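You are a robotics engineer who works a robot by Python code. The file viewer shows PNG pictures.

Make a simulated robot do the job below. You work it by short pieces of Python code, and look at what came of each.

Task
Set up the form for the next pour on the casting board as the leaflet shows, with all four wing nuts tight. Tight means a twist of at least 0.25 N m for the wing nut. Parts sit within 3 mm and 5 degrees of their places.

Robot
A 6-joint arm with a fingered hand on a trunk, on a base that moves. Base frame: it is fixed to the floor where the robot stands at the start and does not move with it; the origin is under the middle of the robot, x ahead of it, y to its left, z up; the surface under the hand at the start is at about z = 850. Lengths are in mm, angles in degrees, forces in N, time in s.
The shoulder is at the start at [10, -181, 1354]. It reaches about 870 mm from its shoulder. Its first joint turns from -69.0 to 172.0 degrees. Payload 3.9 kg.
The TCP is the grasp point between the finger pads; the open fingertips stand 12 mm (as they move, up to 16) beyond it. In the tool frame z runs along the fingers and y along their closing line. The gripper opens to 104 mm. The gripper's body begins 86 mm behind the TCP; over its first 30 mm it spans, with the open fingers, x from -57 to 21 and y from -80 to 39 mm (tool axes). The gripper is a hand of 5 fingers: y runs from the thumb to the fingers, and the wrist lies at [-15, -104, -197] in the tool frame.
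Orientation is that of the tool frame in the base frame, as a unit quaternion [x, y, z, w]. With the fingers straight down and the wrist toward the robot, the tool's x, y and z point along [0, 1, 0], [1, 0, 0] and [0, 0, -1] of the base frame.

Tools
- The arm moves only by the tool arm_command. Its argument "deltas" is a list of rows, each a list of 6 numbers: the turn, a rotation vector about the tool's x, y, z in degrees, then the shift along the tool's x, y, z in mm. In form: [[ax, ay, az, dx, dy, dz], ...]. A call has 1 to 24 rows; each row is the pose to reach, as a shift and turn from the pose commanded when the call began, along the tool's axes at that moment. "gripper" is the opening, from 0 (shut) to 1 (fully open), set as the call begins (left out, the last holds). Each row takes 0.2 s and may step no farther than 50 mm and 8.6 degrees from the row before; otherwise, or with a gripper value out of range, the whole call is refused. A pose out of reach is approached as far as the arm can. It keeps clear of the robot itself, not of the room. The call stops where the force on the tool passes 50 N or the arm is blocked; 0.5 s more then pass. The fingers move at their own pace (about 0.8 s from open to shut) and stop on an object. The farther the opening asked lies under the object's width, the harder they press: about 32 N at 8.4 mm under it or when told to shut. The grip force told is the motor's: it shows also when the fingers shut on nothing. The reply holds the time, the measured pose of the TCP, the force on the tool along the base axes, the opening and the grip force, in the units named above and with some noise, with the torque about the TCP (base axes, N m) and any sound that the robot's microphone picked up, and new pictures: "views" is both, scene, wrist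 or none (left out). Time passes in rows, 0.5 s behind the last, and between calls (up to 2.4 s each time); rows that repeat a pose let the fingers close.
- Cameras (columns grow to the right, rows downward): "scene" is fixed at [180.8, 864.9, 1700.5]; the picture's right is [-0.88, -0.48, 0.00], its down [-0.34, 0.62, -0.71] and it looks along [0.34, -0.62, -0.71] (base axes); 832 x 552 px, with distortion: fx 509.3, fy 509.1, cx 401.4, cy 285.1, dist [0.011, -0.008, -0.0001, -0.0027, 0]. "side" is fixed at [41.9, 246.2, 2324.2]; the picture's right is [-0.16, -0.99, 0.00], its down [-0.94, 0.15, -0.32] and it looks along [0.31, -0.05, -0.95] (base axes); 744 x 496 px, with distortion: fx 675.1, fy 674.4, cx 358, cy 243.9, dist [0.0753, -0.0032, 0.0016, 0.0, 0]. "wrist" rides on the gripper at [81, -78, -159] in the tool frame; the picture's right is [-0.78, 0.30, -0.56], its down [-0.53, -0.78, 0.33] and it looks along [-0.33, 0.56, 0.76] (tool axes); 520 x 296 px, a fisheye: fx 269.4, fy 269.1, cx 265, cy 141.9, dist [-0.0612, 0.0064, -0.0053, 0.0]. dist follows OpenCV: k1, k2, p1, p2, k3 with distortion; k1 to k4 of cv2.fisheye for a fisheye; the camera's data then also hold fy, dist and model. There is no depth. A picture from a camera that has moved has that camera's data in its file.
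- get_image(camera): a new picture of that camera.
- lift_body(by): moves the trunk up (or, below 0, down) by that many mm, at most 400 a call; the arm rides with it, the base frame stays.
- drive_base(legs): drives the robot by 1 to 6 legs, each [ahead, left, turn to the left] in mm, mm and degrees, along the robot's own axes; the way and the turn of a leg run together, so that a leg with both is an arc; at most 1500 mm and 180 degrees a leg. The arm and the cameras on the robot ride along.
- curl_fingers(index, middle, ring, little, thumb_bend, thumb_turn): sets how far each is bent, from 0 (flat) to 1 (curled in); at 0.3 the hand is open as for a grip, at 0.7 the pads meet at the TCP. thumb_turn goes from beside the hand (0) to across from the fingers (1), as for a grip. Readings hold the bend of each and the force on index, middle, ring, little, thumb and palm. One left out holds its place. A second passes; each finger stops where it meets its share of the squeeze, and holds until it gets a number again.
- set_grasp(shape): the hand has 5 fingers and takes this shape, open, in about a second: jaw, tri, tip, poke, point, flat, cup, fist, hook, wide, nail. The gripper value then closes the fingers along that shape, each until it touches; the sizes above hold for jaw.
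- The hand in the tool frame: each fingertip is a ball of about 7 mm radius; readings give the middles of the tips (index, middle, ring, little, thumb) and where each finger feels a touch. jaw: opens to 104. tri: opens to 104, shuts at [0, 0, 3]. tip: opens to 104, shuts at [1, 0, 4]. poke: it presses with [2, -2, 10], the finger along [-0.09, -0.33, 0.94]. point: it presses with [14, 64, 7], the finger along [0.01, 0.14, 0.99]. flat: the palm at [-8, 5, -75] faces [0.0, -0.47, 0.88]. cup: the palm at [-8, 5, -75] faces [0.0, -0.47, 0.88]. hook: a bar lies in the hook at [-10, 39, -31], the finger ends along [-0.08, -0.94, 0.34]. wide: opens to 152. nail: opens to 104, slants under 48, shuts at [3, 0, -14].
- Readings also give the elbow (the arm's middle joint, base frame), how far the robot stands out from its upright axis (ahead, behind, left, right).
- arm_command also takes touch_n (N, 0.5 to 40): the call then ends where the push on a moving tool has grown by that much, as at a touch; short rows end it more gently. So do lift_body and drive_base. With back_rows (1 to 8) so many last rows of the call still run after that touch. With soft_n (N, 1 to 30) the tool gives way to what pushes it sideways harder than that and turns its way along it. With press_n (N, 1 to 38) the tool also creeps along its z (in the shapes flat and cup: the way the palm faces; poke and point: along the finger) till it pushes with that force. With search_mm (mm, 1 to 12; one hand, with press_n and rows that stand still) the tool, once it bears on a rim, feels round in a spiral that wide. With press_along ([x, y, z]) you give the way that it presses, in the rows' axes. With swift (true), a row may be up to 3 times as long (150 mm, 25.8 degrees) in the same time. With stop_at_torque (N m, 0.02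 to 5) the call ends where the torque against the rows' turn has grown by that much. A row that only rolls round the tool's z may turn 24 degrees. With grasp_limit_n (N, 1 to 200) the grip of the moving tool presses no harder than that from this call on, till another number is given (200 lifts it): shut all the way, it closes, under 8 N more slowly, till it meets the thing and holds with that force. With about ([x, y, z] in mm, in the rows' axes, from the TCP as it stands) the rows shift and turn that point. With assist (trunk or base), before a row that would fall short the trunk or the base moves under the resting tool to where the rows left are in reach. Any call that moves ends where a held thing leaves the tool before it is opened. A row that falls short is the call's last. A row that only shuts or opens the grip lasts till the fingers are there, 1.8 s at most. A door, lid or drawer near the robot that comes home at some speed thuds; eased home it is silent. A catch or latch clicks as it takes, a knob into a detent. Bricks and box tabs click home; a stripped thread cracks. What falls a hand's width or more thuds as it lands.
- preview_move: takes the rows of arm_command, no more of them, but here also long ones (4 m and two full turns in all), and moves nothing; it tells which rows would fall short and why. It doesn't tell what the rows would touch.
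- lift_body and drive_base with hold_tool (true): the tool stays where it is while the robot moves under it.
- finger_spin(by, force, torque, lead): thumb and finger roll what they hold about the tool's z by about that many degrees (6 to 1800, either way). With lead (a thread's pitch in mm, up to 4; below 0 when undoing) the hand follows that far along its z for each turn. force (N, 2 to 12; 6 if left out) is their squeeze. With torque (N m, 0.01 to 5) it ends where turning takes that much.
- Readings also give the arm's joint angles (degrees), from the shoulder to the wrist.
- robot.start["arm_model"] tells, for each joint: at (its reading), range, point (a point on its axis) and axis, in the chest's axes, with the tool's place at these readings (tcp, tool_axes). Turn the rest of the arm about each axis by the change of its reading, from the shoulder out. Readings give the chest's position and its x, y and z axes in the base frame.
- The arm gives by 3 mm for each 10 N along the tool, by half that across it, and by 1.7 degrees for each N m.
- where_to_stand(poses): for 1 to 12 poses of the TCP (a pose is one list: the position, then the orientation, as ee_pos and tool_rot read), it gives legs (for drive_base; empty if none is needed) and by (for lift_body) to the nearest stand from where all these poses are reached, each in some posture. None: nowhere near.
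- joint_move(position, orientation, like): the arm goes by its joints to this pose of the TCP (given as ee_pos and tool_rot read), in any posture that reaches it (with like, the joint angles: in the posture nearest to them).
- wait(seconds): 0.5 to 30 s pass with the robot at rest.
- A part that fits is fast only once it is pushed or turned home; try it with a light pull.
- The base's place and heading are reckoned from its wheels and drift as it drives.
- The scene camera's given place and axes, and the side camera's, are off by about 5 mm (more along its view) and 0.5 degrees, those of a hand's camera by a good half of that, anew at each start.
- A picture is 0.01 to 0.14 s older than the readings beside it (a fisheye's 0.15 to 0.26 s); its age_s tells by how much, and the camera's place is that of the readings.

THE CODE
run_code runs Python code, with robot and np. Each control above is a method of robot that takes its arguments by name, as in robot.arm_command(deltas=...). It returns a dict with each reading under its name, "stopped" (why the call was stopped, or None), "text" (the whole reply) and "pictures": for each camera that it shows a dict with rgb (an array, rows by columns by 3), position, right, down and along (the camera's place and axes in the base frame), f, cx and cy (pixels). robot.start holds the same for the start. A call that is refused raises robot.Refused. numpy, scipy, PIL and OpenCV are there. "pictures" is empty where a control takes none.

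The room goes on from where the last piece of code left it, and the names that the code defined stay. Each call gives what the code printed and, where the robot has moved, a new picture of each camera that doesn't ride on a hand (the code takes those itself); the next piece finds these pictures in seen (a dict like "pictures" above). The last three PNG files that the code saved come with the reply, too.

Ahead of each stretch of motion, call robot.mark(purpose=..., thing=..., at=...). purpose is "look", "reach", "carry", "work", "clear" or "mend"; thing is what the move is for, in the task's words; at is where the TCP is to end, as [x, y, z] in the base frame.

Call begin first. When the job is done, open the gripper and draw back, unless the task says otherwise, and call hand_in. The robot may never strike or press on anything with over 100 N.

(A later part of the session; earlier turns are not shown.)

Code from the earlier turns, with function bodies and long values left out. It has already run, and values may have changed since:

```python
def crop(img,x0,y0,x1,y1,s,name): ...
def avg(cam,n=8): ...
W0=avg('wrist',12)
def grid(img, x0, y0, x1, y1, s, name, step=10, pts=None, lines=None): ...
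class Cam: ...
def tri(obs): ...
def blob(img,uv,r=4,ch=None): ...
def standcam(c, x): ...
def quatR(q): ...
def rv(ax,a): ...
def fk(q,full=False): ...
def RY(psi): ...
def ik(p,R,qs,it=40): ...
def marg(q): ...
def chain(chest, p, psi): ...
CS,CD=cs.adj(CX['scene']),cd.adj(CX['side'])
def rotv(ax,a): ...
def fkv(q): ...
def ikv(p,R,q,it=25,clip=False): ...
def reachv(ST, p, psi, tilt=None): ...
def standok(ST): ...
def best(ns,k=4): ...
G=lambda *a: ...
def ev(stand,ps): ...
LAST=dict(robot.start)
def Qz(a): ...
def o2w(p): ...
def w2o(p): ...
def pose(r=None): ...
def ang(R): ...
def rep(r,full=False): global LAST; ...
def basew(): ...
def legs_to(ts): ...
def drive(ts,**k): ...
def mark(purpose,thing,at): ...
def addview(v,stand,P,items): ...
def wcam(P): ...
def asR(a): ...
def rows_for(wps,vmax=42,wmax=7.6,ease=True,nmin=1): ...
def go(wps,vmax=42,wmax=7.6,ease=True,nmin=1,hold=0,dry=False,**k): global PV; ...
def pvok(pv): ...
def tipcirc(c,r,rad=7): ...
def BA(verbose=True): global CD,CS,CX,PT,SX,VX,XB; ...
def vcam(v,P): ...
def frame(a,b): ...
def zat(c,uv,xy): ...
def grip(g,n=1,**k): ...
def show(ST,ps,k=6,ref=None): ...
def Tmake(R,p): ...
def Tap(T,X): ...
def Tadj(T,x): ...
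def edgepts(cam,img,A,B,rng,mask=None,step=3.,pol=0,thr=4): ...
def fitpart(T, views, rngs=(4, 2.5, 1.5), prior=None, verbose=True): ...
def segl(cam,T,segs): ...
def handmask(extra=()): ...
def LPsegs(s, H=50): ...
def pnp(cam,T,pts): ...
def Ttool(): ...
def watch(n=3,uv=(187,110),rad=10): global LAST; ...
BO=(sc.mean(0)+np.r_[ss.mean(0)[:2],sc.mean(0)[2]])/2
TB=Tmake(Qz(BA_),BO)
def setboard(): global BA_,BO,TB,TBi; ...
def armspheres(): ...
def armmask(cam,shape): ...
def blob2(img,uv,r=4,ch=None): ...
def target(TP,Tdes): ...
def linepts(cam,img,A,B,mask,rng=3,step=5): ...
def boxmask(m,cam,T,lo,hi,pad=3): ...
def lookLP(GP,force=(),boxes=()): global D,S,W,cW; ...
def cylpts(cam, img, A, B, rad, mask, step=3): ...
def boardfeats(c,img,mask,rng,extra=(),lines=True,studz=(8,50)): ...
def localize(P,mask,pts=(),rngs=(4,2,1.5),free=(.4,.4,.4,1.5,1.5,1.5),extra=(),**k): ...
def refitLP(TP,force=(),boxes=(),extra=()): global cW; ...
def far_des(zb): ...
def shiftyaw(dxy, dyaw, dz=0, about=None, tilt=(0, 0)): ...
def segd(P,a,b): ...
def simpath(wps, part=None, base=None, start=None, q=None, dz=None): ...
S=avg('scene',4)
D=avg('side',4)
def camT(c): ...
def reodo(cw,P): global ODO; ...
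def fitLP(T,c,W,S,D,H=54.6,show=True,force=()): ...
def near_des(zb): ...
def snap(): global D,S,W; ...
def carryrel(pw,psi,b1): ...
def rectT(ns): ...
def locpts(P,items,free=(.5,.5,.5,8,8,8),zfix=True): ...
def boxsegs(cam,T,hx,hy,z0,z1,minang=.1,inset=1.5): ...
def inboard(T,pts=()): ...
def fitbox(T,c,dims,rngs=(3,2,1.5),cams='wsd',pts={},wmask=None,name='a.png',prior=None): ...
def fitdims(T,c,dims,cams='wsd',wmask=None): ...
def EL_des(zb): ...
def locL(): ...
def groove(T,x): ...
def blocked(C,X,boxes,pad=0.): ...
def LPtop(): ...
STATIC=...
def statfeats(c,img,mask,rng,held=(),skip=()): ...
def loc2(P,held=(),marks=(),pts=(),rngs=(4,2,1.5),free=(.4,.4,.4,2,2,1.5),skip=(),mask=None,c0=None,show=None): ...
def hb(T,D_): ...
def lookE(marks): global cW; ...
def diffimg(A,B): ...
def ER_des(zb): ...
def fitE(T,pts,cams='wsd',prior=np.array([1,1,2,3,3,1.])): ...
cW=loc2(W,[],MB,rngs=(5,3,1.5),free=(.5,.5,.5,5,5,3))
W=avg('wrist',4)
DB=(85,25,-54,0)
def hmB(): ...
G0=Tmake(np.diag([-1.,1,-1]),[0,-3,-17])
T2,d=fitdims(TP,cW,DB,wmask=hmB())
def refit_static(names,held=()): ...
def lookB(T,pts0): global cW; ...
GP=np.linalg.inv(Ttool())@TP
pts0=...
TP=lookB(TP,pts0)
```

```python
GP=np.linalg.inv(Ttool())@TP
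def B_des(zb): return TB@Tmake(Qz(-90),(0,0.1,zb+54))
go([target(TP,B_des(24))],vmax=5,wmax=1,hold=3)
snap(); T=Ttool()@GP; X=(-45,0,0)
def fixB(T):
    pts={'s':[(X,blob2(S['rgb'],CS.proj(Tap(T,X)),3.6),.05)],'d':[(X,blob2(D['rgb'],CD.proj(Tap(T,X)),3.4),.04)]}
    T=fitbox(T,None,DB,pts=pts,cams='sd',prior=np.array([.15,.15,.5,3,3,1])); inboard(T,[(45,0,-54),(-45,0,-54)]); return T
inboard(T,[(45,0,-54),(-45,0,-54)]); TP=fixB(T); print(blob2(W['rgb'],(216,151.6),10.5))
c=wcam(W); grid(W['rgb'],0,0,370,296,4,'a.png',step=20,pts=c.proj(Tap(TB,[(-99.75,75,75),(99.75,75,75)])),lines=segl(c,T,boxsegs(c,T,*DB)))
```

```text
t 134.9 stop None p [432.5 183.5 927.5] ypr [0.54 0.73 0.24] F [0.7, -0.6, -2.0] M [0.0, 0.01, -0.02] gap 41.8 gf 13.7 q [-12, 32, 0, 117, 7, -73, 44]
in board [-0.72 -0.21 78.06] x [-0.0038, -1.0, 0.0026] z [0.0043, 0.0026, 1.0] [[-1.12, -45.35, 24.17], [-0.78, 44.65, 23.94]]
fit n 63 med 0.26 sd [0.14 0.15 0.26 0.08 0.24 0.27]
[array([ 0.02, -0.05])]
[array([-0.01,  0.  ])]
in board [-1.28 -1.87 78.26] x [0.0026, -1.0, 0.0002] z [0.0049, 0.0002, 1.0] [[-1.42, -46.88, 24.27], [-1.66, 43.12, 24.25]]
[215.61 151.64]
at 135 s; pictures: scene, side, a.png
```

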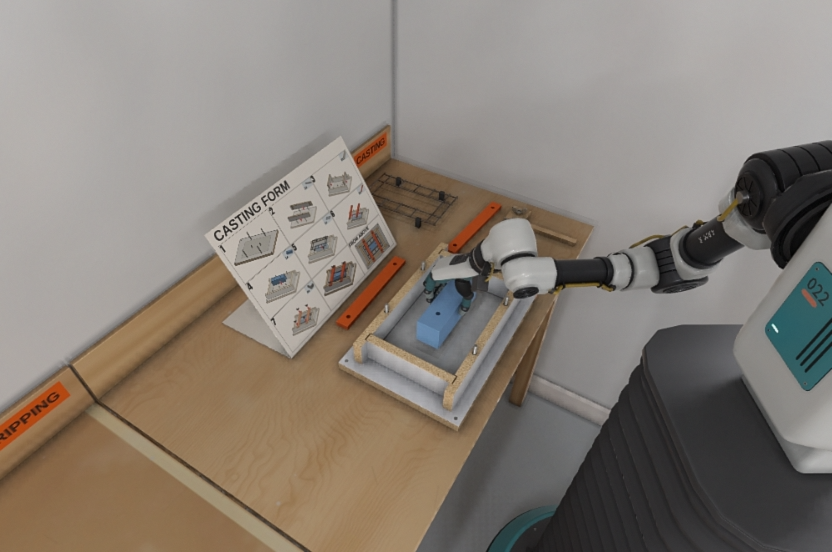

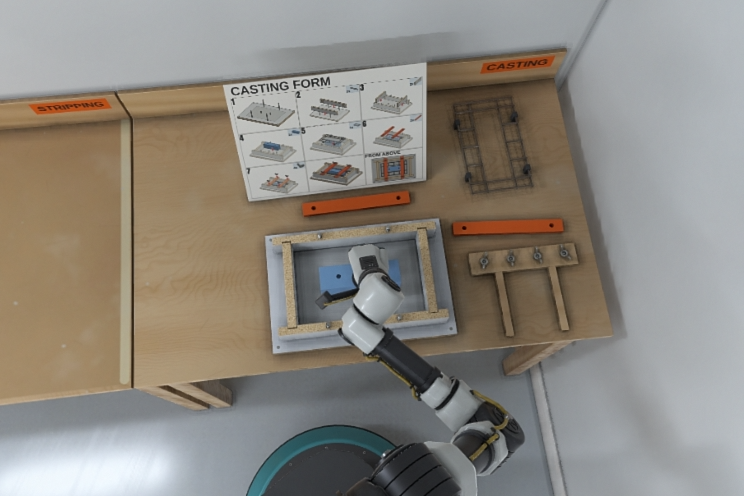

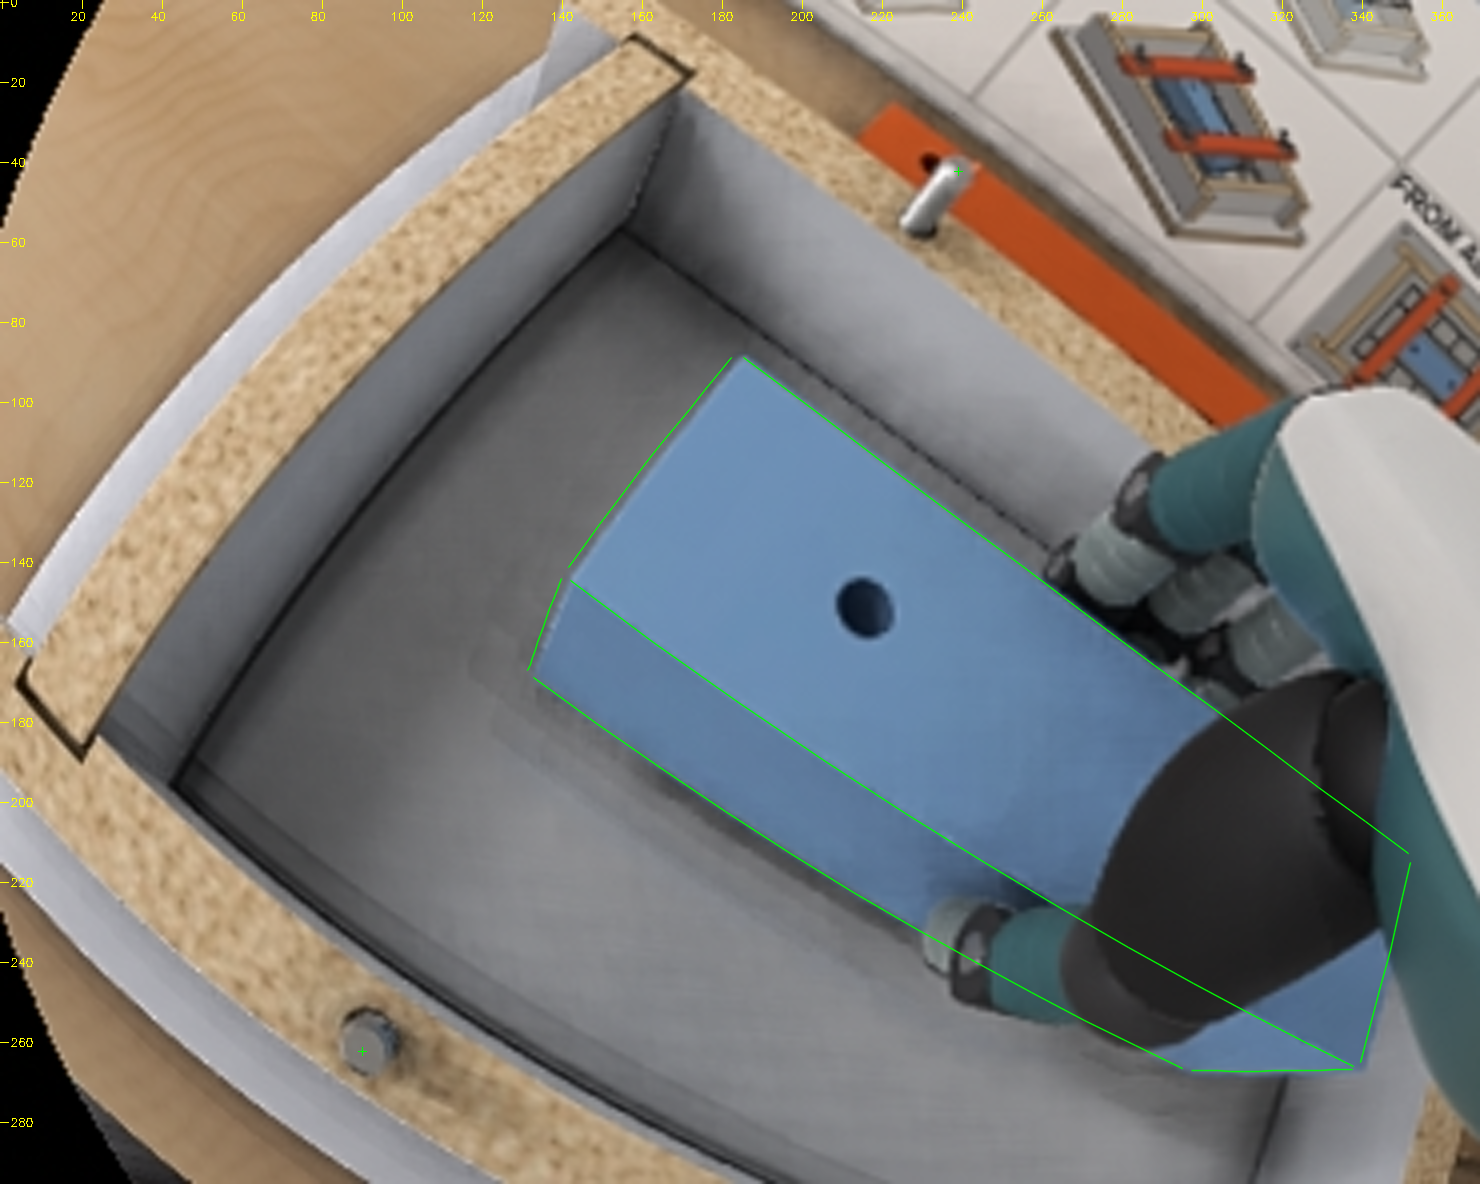

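```python
GP=np.linalg.inv(Ttool())@TP
go([shiftyaw((1.3,1.7),0,-2)],hold=2)
snap(); TP=fixB(Ttool()@GP)
e=-Tap(TBi@TP,(0,0,-54))[:2]+[-.2,0]; print(e)
if np.abs(e).max()<1.3:
    GP=np.linalg.inv(Ttool())@TP
    r=go([shiftyaw(e*.8,0,-.8),shiftyaw(e*.8,0,-2),shiftyaw(e*.8,0,-27)],vmax=1.8,ease=False,touch_n=6)
    print(Tap(TBi@Ttool()@GP,(0,0,-54)))
```

```text
t 135.6 stop None p [433.1 184.2 925.2] ypr [0.54 0.73 0.24] F [-0.4, -0.1, -3.3] M [0.02, -0.03, 0.0] gap 41.7 gf 13.8 q [-12, 31, 0, 116, 6, -72, 44]
fit n 62 med 0.25 sd [0.14 0.15 0.27 0.08 0.24 0.32]
[array([ 0.03, -0.17])]
[array([-0., -0.])]
in board [-0.39 -0.04 76.27] x [-0.0058, -1.0, -0.0015] z [0.0037, -0.0015, 1.0] [[-0.85, -44.96, 22.2], [-0.33, 45.04, 22.33]]
[ 0.39 -0.04]
t 139.4 stop stopped in row 16: the force on the tool changed by as much as was asked; the commanded pose now lies on the row's line, as far along as the tool got p [435.2 185.9 903.3] ypr [0.54 0.73 0.24] F [-1.4, -0.6, -1.5] M [0.03, -0.04, 0.04] gap 41.7 gf 14.3 q [-12, 28, 0, 112, 4, -69, 42]
[1.33 1.83 0.37]
at 139 s; pictures: scene, side
```

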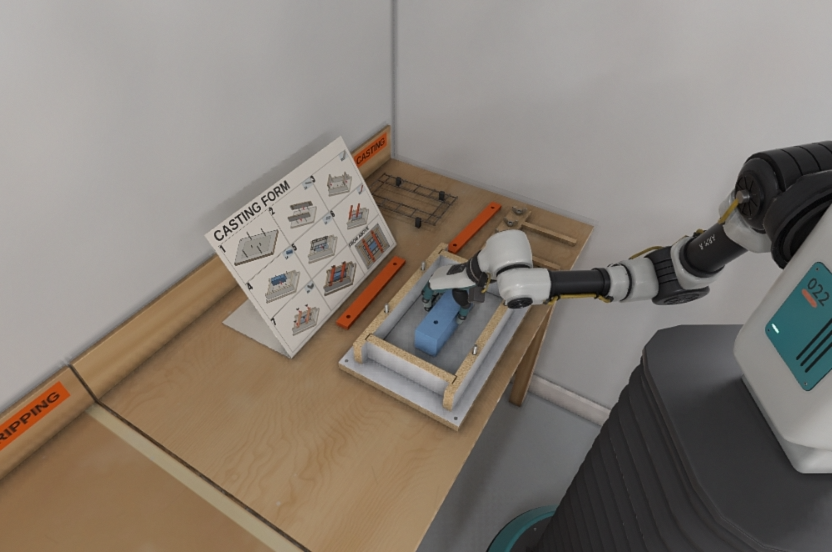

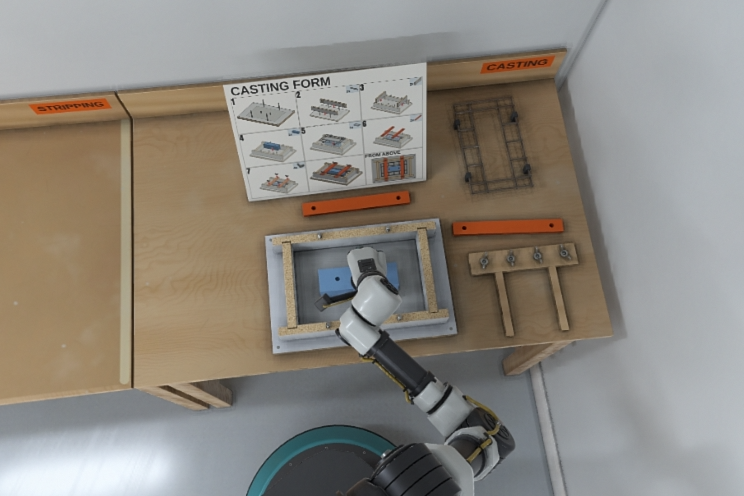

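```python
snap(); TP=fixB(Ttool()@GP); STATIC['block']=(TP,(-85,-25,-54),(85,25,0))
cw0a=vcam('w0',W0)
cg={'oFL':((453.6,105.4),(135,74.2)),'iFL':((468.3,103.2),(146.5,83.8)),'iFR':((496.8,99.3),(172.3,100.6)),'iNL':((487.2,191.5),(83,172.5)),'iNR':((516.8,187.2),(113,194.6)),
'iML':((477.8,146),(114.8,122.3)),'iMR':((506.2,141.8),(143.3,143.3)),'oML':((463.2,148),(102.2,113.2)),'oMR':((521.2,139.6),(157,152.6)),'spNL':((467.6,174.8),(81.8,142)),'spNR':((526.6,166.5),(140,184)),'i2NR':((514.8,177.8),(118.5,184.5)),'i2FL':((470.2,111),(141.5,91))}
for k,(a,b) in cg.items(): X,e=tri([(CD,a),(cw0a,b)]); print(k,X,e)
print(PT['cNL'],PT['cNR'],PT['cFR'])
grid(W0['rgb'],55,60,200,215,8,'a.png'); grid(D['rgb'],440,90,545,205,10,'b.png')
```

```text
fit n 57 med 0.33 sd [0.15 0.15 0.3  0.09 0.31 0.44]
[array([ 0.37, -0.55])]
[array([0.01, 0.01])]
in board [-0.72  1.3  56.1 ] x [-0.0045, -1.0, 0.0004] z [-0.0003, 0.0004, 1.0] [[-0.9, -43.72, 2.12], [-0.5, 46.28, 2.08]]
oFL [ 834.89 -113.8   870.99] [array([ 0.03, -0.5 ]), array([-0.37,  0.41])]
iFL [ 832.39 -149.18  872.34] [array([-0.01,  0.16]), array([ 0.12, -0.13])]
iFR [ 829.88 -217.95  877.04] [array([ 0.03, -0.27]), array([-0.21,  0.21])]
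iNL [ 600.86 -144.22  870.01] [array([-0.23, -0.34]), array([-0.04,  0.53])]
iNR [ 599.42 -213.99  870.51] [array([-0.08, -0.09]), array([0.01, 0.15])]
iML [ 714.96 -145.68  879.11] [array([-0.12, -0.48]), array([-0.25,  0.56])]
iMR [ 716.43 -215.85  872.55] [array([0.  , 0.01]), array([ 0.  , -0.01])]
oML [ 717.18 -111.87  874.74] [array([-0.09, -0.34]), array([-0.18,  0.39])]
oMR [ 711.48 -248.27  883.17] [array([-0.03, -0.08]), array([-0.03,  0.1 ])]
spNL [ 648.72 -109.18  868.89] [array([0.09, 0.2 ]), array([ 0.07, -0.27])]
spNR [ 645.39 -248.65  871.81] [array([0.24, 0.31]), array([ 0.02, -0.5 ])]
i2NR [ 621.19 -214.04  874.32] [array([0.12, 0.15]), array([ 0.  , -0.25])]
i2FL [ 812.18 -149.95  870.  ] [array([-0.  ,  0.12]), array([ 0.09, -0.1 ])]
[ 599.34 -108.54  873.58] [ 598.24 -249.66  873.57] [ 832.18 -252.71  873.59]
at 139 s; pictures: a.png, b.png
```

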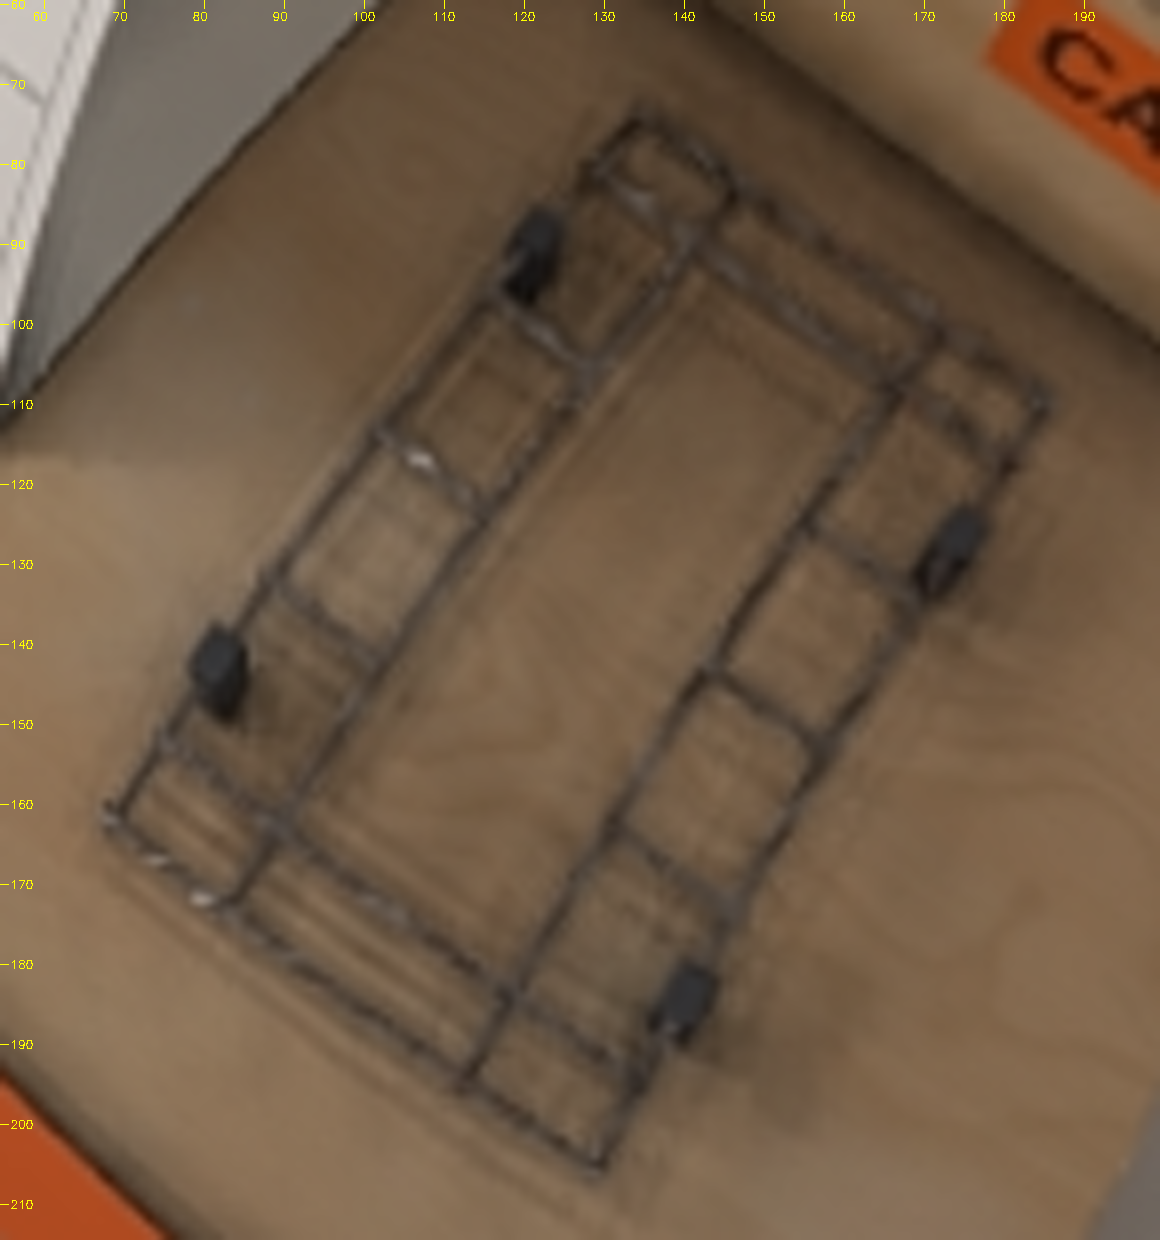

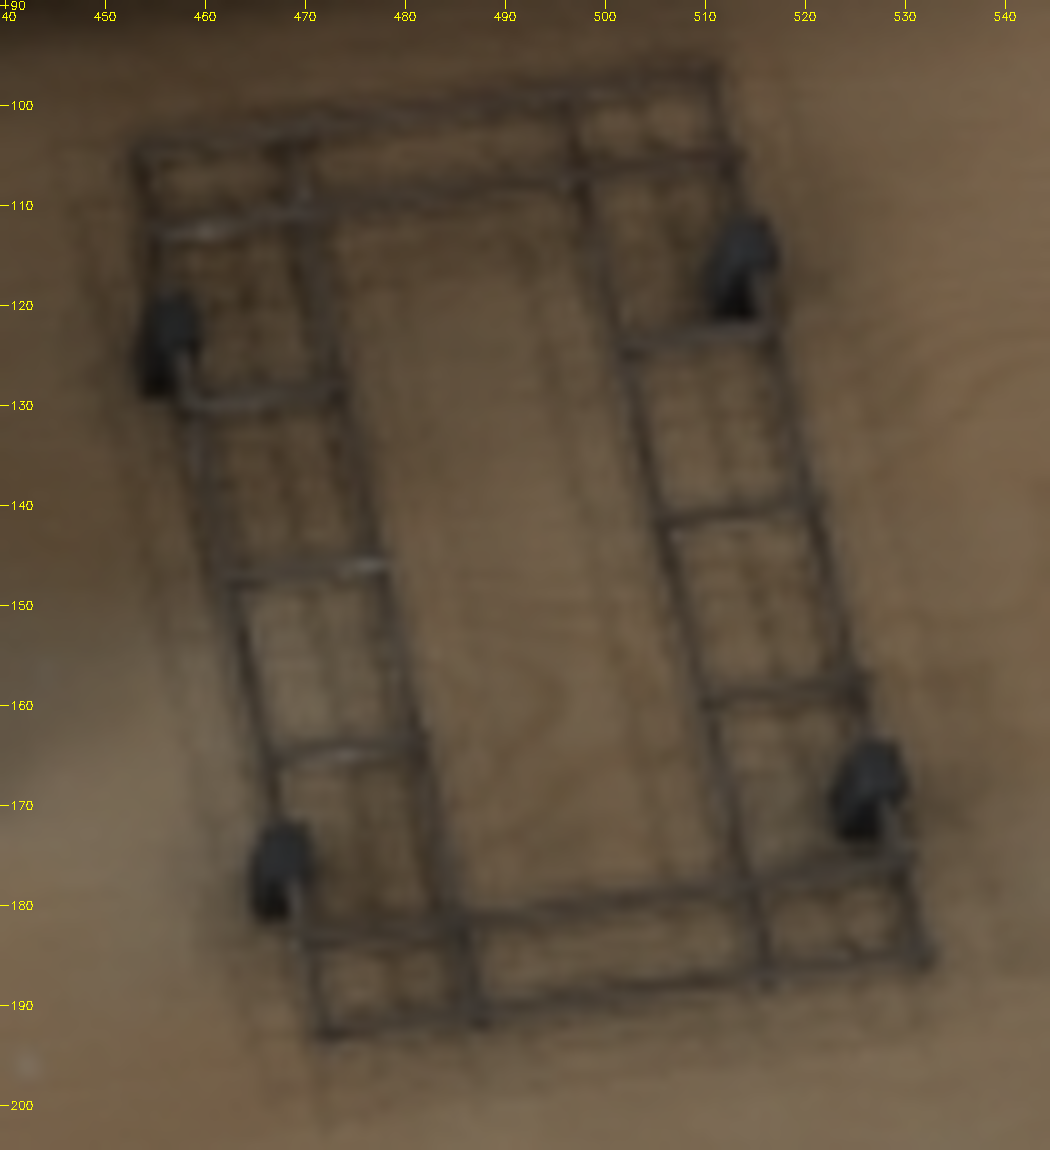

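```python
Gc=G(range(-60,61,20),range(-20,301,40),range(20,76,7),[0,-60,-120])
print('cage+'); show(Gc,[((693,-181,868),89),((693,-181,960),89)],4)
print('cage-'); show(Gc,[((693,-181,868),-91),((693,-181,960),-91)],4)
print('cage+ & C'); show(Gc,[((693,-181,868),89),((693,-181,960),89),((432,205,888),-3),((432,205,975),-3)],3)
print('cage- & C'); show(Gc,[((693,-181,868),-91),((693,-181,960),-91),((432,160,888),-3),((432,160,975),-3)],3)
```

```text
cage+
[ 20. -20.  34. -60.] 20 [[37, 43, 0, 47, 70, -88, -83], [35, 50, 0, 64, 77, -94, -69]]
[   0.  -20.   41. -120.] 20 [[28, 57, 0, 56, 84, -87, -75], [29, 64, 0, 66, 90, -92, -65]]
[  0. -20.  41. -60.] 20 [[33, 51, 0, 42, 77, -85, -85], [27, 60, 0, 61, 87, -89, -71]]
[ 20. -20.  41. -60.] 19 [[21, 55, 0, 56, 86, -81, -78], [16, 66, 0, 70, 96, -82, -67]]
cage-
[ 40. 300.  34. -60.] 17 [[23, 50, 0, 40, 8, -80, 95], [15, 61, 0, 59, 21, -94, 97]]
[  0. 140.  48.   0.] 17 [[14, 48, 0, 43, 13, -84, 112], [-1, 62, 0, 67, 32, -98, 120]]
[  20.  300.   34. -120.] 17 [[30, 53, 0, 40, 6, -85, 91], [30, 59, 0, 53, 11, -98, 88]]
[ 20. 180.  41.   0.] 16 [[20, 44, 0, 42, 6, -82, 107], [10, 55, 0, 64, 20, -98, 110]]
cage+ & C
[ -40.  -20.   48. -120.] 1 [[44, 58, 0, 28, 75, -90, -90], [34, 68, 0, 49, 88, -94, -74], [19, -20, 0, 99, -47, -91, 41], [28, -21, 0, 104, -50, -102, 32]]
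[  0. -20.  55.   0.] 1 [[13, 61, 0, 31, 102, -74, -97], [-24, 84, 0, 55, 140, -61, -90], [5, -15, 0, 95, -46, -79, 57], [10, -18, 0, 106, -48, -90, 46]]
[ -20.   20.   48. -120.] 0 [[24, 66, 0, 41, 94, -86, -86], [14, 79, 0, 54, 109, -86, -76], [13, -21, 0, 109, -48, -92, 36], [23, -22, 0, 114, -52, -103, 27]]
cage- & C
[-20.  60.  55.   0.] 14 [[12, 49, 0, 45, 16, -88, 118], [-3, 63, 0, 68, 37, -101, 127], [-11, 0, 0, 113, -31, -82, 57], [-5, 0, 0, 125, -31, -98, 48]]
[ 0. 60. 55.  0.] 13 [[3, 51, 0, 57, 23, -92, 124], [-16, 71, 0, 78, 49, -97, 137], [-13, -4, 0, 115, -34, -81, 56], [-6, -5, 0, 127, -35, -96, 45]]
[-20. 100.  55.   0.] 12 [[9, 52, 0, 43, 21, -85, 116], [-14, 71, 0, 69, 47, -93, 129], [-18, 7, 0, 118, -26, -82, 60], [-12, 9, 0, 131, -23, -99, 54]]
at 139 s; pictures: none, as the robot has not moved
```

```python
for s in [(-25,60,54,0),(-60,100,50,0)]:
    ev(s,[((693,-181,868),-91),((693,-181,970),-91),((432,160,888),-3),((432,160,975),-3),((626,160,853),-2),((512,-173,853),-7),((436,260,925),87),((436,260,960),87),((428,110,925),87),((428,110,960),87)])
def yawrange(s,p):
    ps=np.arange(-120,181,15); ST_=np.array([s],float); out=[]
    for a in ps:
        m,q=reachv(ST_,p,a); ok=m[0]>6 and q[0,1]<82 and q[0,5]<-12
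        if ok: out.append(int(a))
    return out
for s in [(-25,60,54,0),(-150,200,40,0),(-200,200,45,0)]:
    for n in ['sNL','sNR','sFL','sFR','n1','n4']: print(s,n,yawrange(s,PT[n]+[0,0,8]))
```

```text
(-25, 60, 54, 0) (693, -181, 868) -91 17 [18, 47, 0, 39, 12, -87, 115] elbow [ 378.  -97. 1149.]
(-25, 60, 54, 0) (693, -181, 970) -91 12 [3, 61, 0, 66, 31, -103, 123] elbow [ 383. -175. 1198.]
(-25, 60, 54, 0) (432, 160, 888) -3 22 [-10, 0, 0, 112, -31, -82, 56] elbow [ 110.  -58. 1023.]
(-25, 60, 54, 0) (432, 160, 975) -3 17 [-4, 0, 0, 124, -30, -97, 47] elbow [ 131.  -29. 1022.]
(-25, 60, 54, 0) (626, 160, 853) -2 44 [10, 22, 0, 77, -9, -67, 58] elbow [ 275.  -40. 1058.]
(-25, 60, 54, 0) (512, -173, 853) -7 -99 [-60, 63, 0, 119, 5, -47, 102] elbow [ 296. -303. 1255.]
(-25, 60, 54, 0) (436, 260, 925) 87 31 [2, 22, 0, 113, 38, -79, -22] elbow [ 247.  -76. 1048.]
(-25, 60, 54, 0) (436, 260, 960) 87 26 [3, 24, 0, 117, 40, -83, -18] elbow [ 263.  -77. 1055.]
(-25, 60, 54, 0) (428, 110, 925) 87 -99 [-51, 83, 0, 123, 33, -17, 26] elbow [ 383. -240. 1305.]
(-25, 60, 54, 0) (428, 110, 960) 87 -99 [-37, 74, 0, 130, 62, -35, -1] elbow [ 365. -247. 1265.]
(-60, 100, 50, 0) (693, -181, 868) -91 -99 [32, 43, 0, 25, 3, -78, 105] elbow [ 355.  -35. 1166.]
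(-60, 100, 50, 0) (693, -181, 970) -91 12 [34, 50, 0, 34, 4, -91, 103] elbow [ 370.  -61. 1196.]
(-60, 100, 50, 0) (432, 160, 888) -3 30 [-9, 7, 0, 111, -23, -80, 55] elbow [ 102.  -51. 1026.]
(-60, 100, 50, 0) (432, 160, 975) -3 18 [-4, 10, 0, 123, -20, -97, 49] elbow [ 132.  -36. 1027.]
(-60, 100, 50, 0) (626, 160, 853) -2 46 [15, 23, 0, 70, -6, -62, 52] elbow [ 253.   -7. 1069.]
(-60, 100, 50, 0) (512, -173, 853) -7 -99 [-57, 68, 0, 112, 16, -38, 94] elbow [ 262. -271. 1263.]
(-60, 100, 50, 0) (436, 260, 925) 87 34 [4, 27, 0, 109, 45, -78, -27] elbow [ 229.  -64. 1061.]
(-60, 100, 50, 0) (436, 260, 960) 87 30 [5, 29, 0, 113, 47, -81, -22] elbow [ 243.  -69. 1070.]
(-60, 100, 50, 0) (428, 110, 925) 87 -99 [-43, 84, 0, 120, 71, -19, -10] elbow [ 334. -219. 1310.]
(-60, 100, 50, 0) (428, 110, 960) 87 -99 [-33, 78, 0, 124, 80, -32, -18] elbow [ 325. -223. 1283.]
(-25, 60, 54, 0) sNL [60, 75, 90, 105, 120, 135]
(-25, 60, 54, 0) sNR [135, 150, 165]
(-25, 60, 54, 0) sFL [-45, -30, -15, 0, 15, 30, 45, 60, 75, 90, 105, 120, 135]
(-25, 60, 54, 0) sFR [-30, -15, 0, 15, 30, 105, 120, 135, 150]
(-25, 60, 54, 0) n1 [-75, -60, -45]
(-25, 60, 54, 0) n4 []
(-150, 200, 40, 0) sNL [-45, -30, -15, 0, 15, 30, 45, 60, 75, 90, 105, 120]
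(-150, 200, 40, 0) sNR [-45, -30, -15, 0, 15, 120, 135, 150]
(-150, 200, 40, 0) sFL [-60, -45, -30, -15, 0, 15, 30, 45, 60, 75, 90, 105]
(-150, 200, 40, 0) sFR [-105, -90, -75, -60, -45, -30, -15, 0, 15, 30, 45, 60, 75, 90, 105]
(-150, 200, 40, 0) n1 [-105, -90, -75, -60, -45, 75, 90, 105]
(-150, 200, 40, 0) n4 [-120, -105, -90]
(-200, 200, 45, 0) sNL [-45, -30, -15, 0, 15, 30, 45, 60, 75, 90, 105, 120, 135]
(-200, 200, 45, 0) sNR [-30, -15, 0, 120, 135, 150]
(-200, 200, 45, 0) sFL [-45, -30, -15, 0, 15, 30, 45, 60, 75]
(-200, 200, 45, 0) sFR [-90, -75, -60, -45, -30, -15, 0, 15, 30, 45, 60, 75]
(-200, 200, 45, 0) n1 [-120, -105, -90, -75, -60, -45, -30, 60, 75]
(-200, 200, 45, 0) n4 [-105, -60]
at 139 s; pictures: none, as the robot has not moved
```

```python
p,R=pose(); mark('clear','block',p+[0,0,65])
grip(64/104)
go([(p+[0,0,40],R),(p+[0,-15,68],-5)])
cgc=np.array([716,-181.5,872.]); mark('reach','cage',(693,-181,868))
r=rep(robot.set_grasp(shape='tri')); print(r['fingertips'],r['bend'],r['shape'])
b1=(-25,60,54); pw,ps=carryrel((693,-181,955),-91,b1); print(pw,ps)
go([((440,20,985),-55),(pw,ps)],dry=True)
q=simpath([((440,20,985),-55),(pw,ps)])
snap(); TP=fixB(STATIC['block'][0]); grid(W['rgb'],0,0,520,296,2.8,'a.png',step=20); grid(S['rgb'],380,200,540,360,6,'b.png')
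```

```text
t 140.5 stop None p [435.4 185.9 903.3] ypr [0.54 0.73 0.24] F [-0.2, 0.3, -0.2] M [0.03, 0.0, 0.01] gap 64.1 gf 0.0 q [-12, 28, 0, 112, 4, -69, 42]
[[6.3, 39.2, 4.7], [-11.2, 39.1, 4.3], [-28.1, 39.1, -0.1], [-43.2, 41.9, -12.1], [0.1, -40.9, 3.0]] [0.0, 0.0, 0.0, 0.0, 0.1, 0.0]
t 141.8 stop None p [435.7 170.1 973. ] ypr [-4.64  0.06 -0.41] F [0.8, 0.9, -0.3] M [-0.03, -0.03, -0.01] gap 64.4 gf 0.0 q [-12, 38, 0, 122, 8, -81, 52]
t 142.7 stop None p [435.7 169.5 974. ] ypr [-4.57 -0.01 -0.32] F [-1.0, 0.0, 0.1] M [0.01, -0.04, 0.02] gap 102.9 gf 0.1 q [-12, 38, 0, 122, 8, -81, 52]
[[8.6, 58.2, 2.9], [-8.9, 58.1, 4.8], [-25.5, -7.1, -53.1], [-37.2, -8.6, -56.8], [0.0, -59.0, 2.5]] [0.3, 0.31, 0.94, 0.93, 0.3, 0.97] tri
[ 457.78 -185.1   955.  ] -116.03083471991005
16 would fall short: row 7, 8, 9, 10, 11 (row 7: the arm can't take that pose from this posture; short by 7.0 mm and 2.0 degrees; another posture of the arm reaches the last pose; with assist the robot looks for a place from which the rows are in reach)
fingertips at the last pose, as now bent (base frame): [[446.0, -236.0, 949.0], [430.0, -228.0, 948.0], [444.0, -163.0, 1005.0], [434.0, -156.0, 1009.0], [489.0, -127.0, 950.0]]
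[438.  95. 980.] -30 True [-21, 56, 0, 122, 14, -85, 87] m 22 elbow [ 104.  -72. 1167.] part-link -1
[440.  20. 985.] -55 False [-27, 71, 0, 117, 28, -89, 116] m 26 elbow [ 138.  -98. 1244.] part-link -1
[449. -83. 970.] -86 True [-32, 82, 0, 101, 47, -86, 136] m 29 elbow [ 165.  -99. 1297.] part-link -1
[ 458. -185.  955.] -116 True [5, 59, 0, 63, 28, -101, 121] m 14 elbow [ 181.  -39. 1182.] part-link -1
code29:7: RuntimeWarning: invalid value encountered in divide
  bg=np.median(w[(d>r-0.7)&(d<r+0.7)]); mn=w[d<r].min(); k=(bg-w)/(bg-mn)
Traceback (most recent call last):
  File "code84", line 10, in <module>
    snap(); TP=fixB(STATIC['block'][0]); grid(W['rgb'],0,0,520,296,2.8,'a.png',step=20); grid(S['rgb'],380,200,540,360,6,'b.png')
               ~~~~^^^^^^^^^^^^^^^^^^^^
  File "code79", line 8, in fixB
    T=fitbox(T,None,DB,pts=pts,cams='sd',prior=np.array([.15,.15,.5,3,3,1])); inboard(T,[(45,0,-54),(-45,0,-54)]); return T
  File "code51", line 20, in fitbox
    T=fitpart(T,views,rngs=rngs,prior=prior)
  File "code21", line 35, in fitpart
    s=least_squares(f,np.zeros(6),loss='cauchy',f_scale=1.5); T=Tadj(T,s.x)
ValueError: Residuals are not finite in the initial point.
at 143 s; pictures: scene, side
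```

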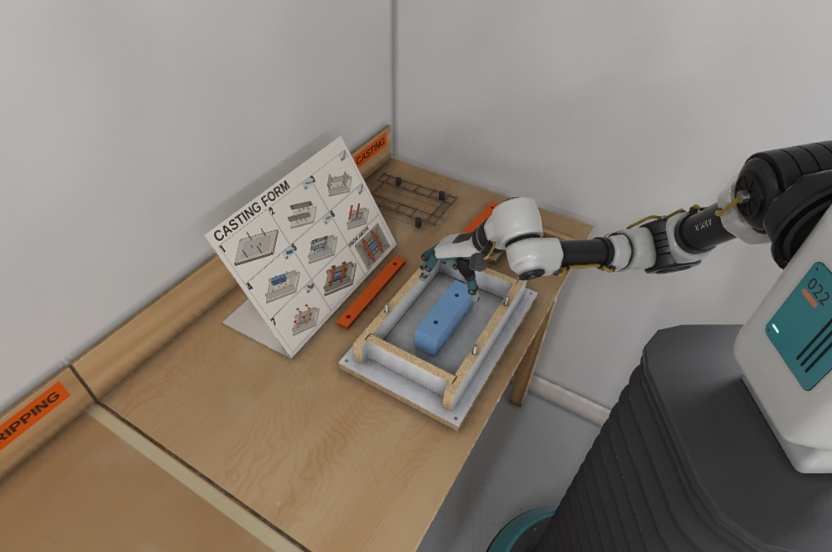

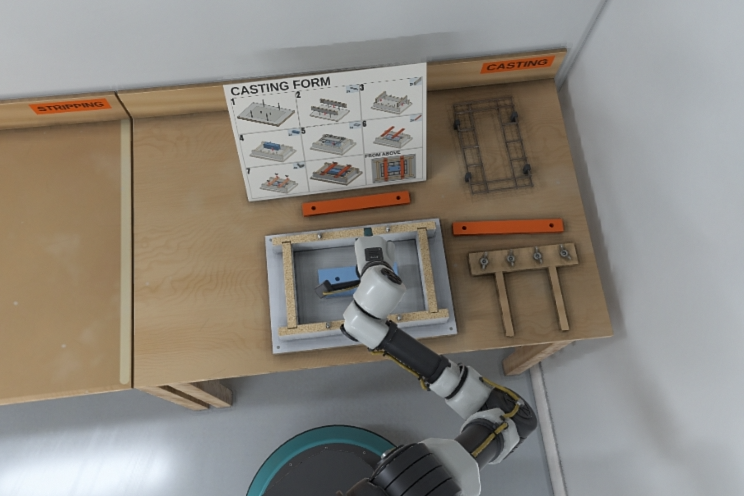

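```python
snap(); print(robot.get_image(camera='wrist')['text'])
a,b=[blob2(S['rgb'],CS.proj(Tap(TB,(0,y,54))),3.6) for y in(45,-45)]; print(Tap(TBi,CS.onz(a,BO[2]+54.3)),Tap(TBi,CS.onz(b,BO[2]+54.3)))
go([((505,20,985),-55),((500,-110,975),-92),(pw,ps)],dry=True)
q=simpath([((505,20,985),-55),((500,-110,975),-92),(pw,ps)])
grid(W['rgb'],200,80,400,296,6,'a.png',lines=tipcirc(Cam(W).adj(CX['wrist']),LAST)); grid(S['rgb'],400,210,510,330,9,'b.png',pts=CS.proj(Tap(Ttool(),LAST['fingertips'])))
```

```text
taken
[ 0.1  46.64 54.3 ] [ -1.02 -43.53  54.3 ]
16 every row is in reach
fingertips at the last pose, as now bent (base frame): [[446.0, -236.0, 949.0], [430.0, -228.0, 948.0], [444.0, -163.0, 1005.0], [434.0, -156.0, 1009.0], [489.0, -127.0, 950.0]]
[470.  95. 980.] -30 True [-11, 49, 0, 115, 12, -86, 77] m 29 elbow [ 115.  -38. 1132.] part-link -1
[505.  20. 985.] -55 True [-2, 50, 0, 100, 14, -95, 89] m 20 elbow [ 149.  -25. 1139.] part-link -1
[502. -45. 980.] -74 True [-1, 55, 0, 91, 19, -98, 101] m 17 elbow [ 159.  -37. 1159.] part-link -1
[ 500. -110.  975.] -92 True [5, 55, 0, 77, 20, -100, 108] m 15 elbow [ 177.  -30. 1167.] part-link -1
[ 479. -148.  965.] -104 True [4, 58, 0, 72, 25, -101, 116] m 14 elbow [ 177.  -38. 1176.] part-link -1
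[ 458. -185.  955.] -116 True [5, 59, 0, 63, 28, -101, 121] m 14 elbow [ 181.  -39. 1182.] part-link -1
at 143 s; pictures: scene, side, a.png, b.png
```

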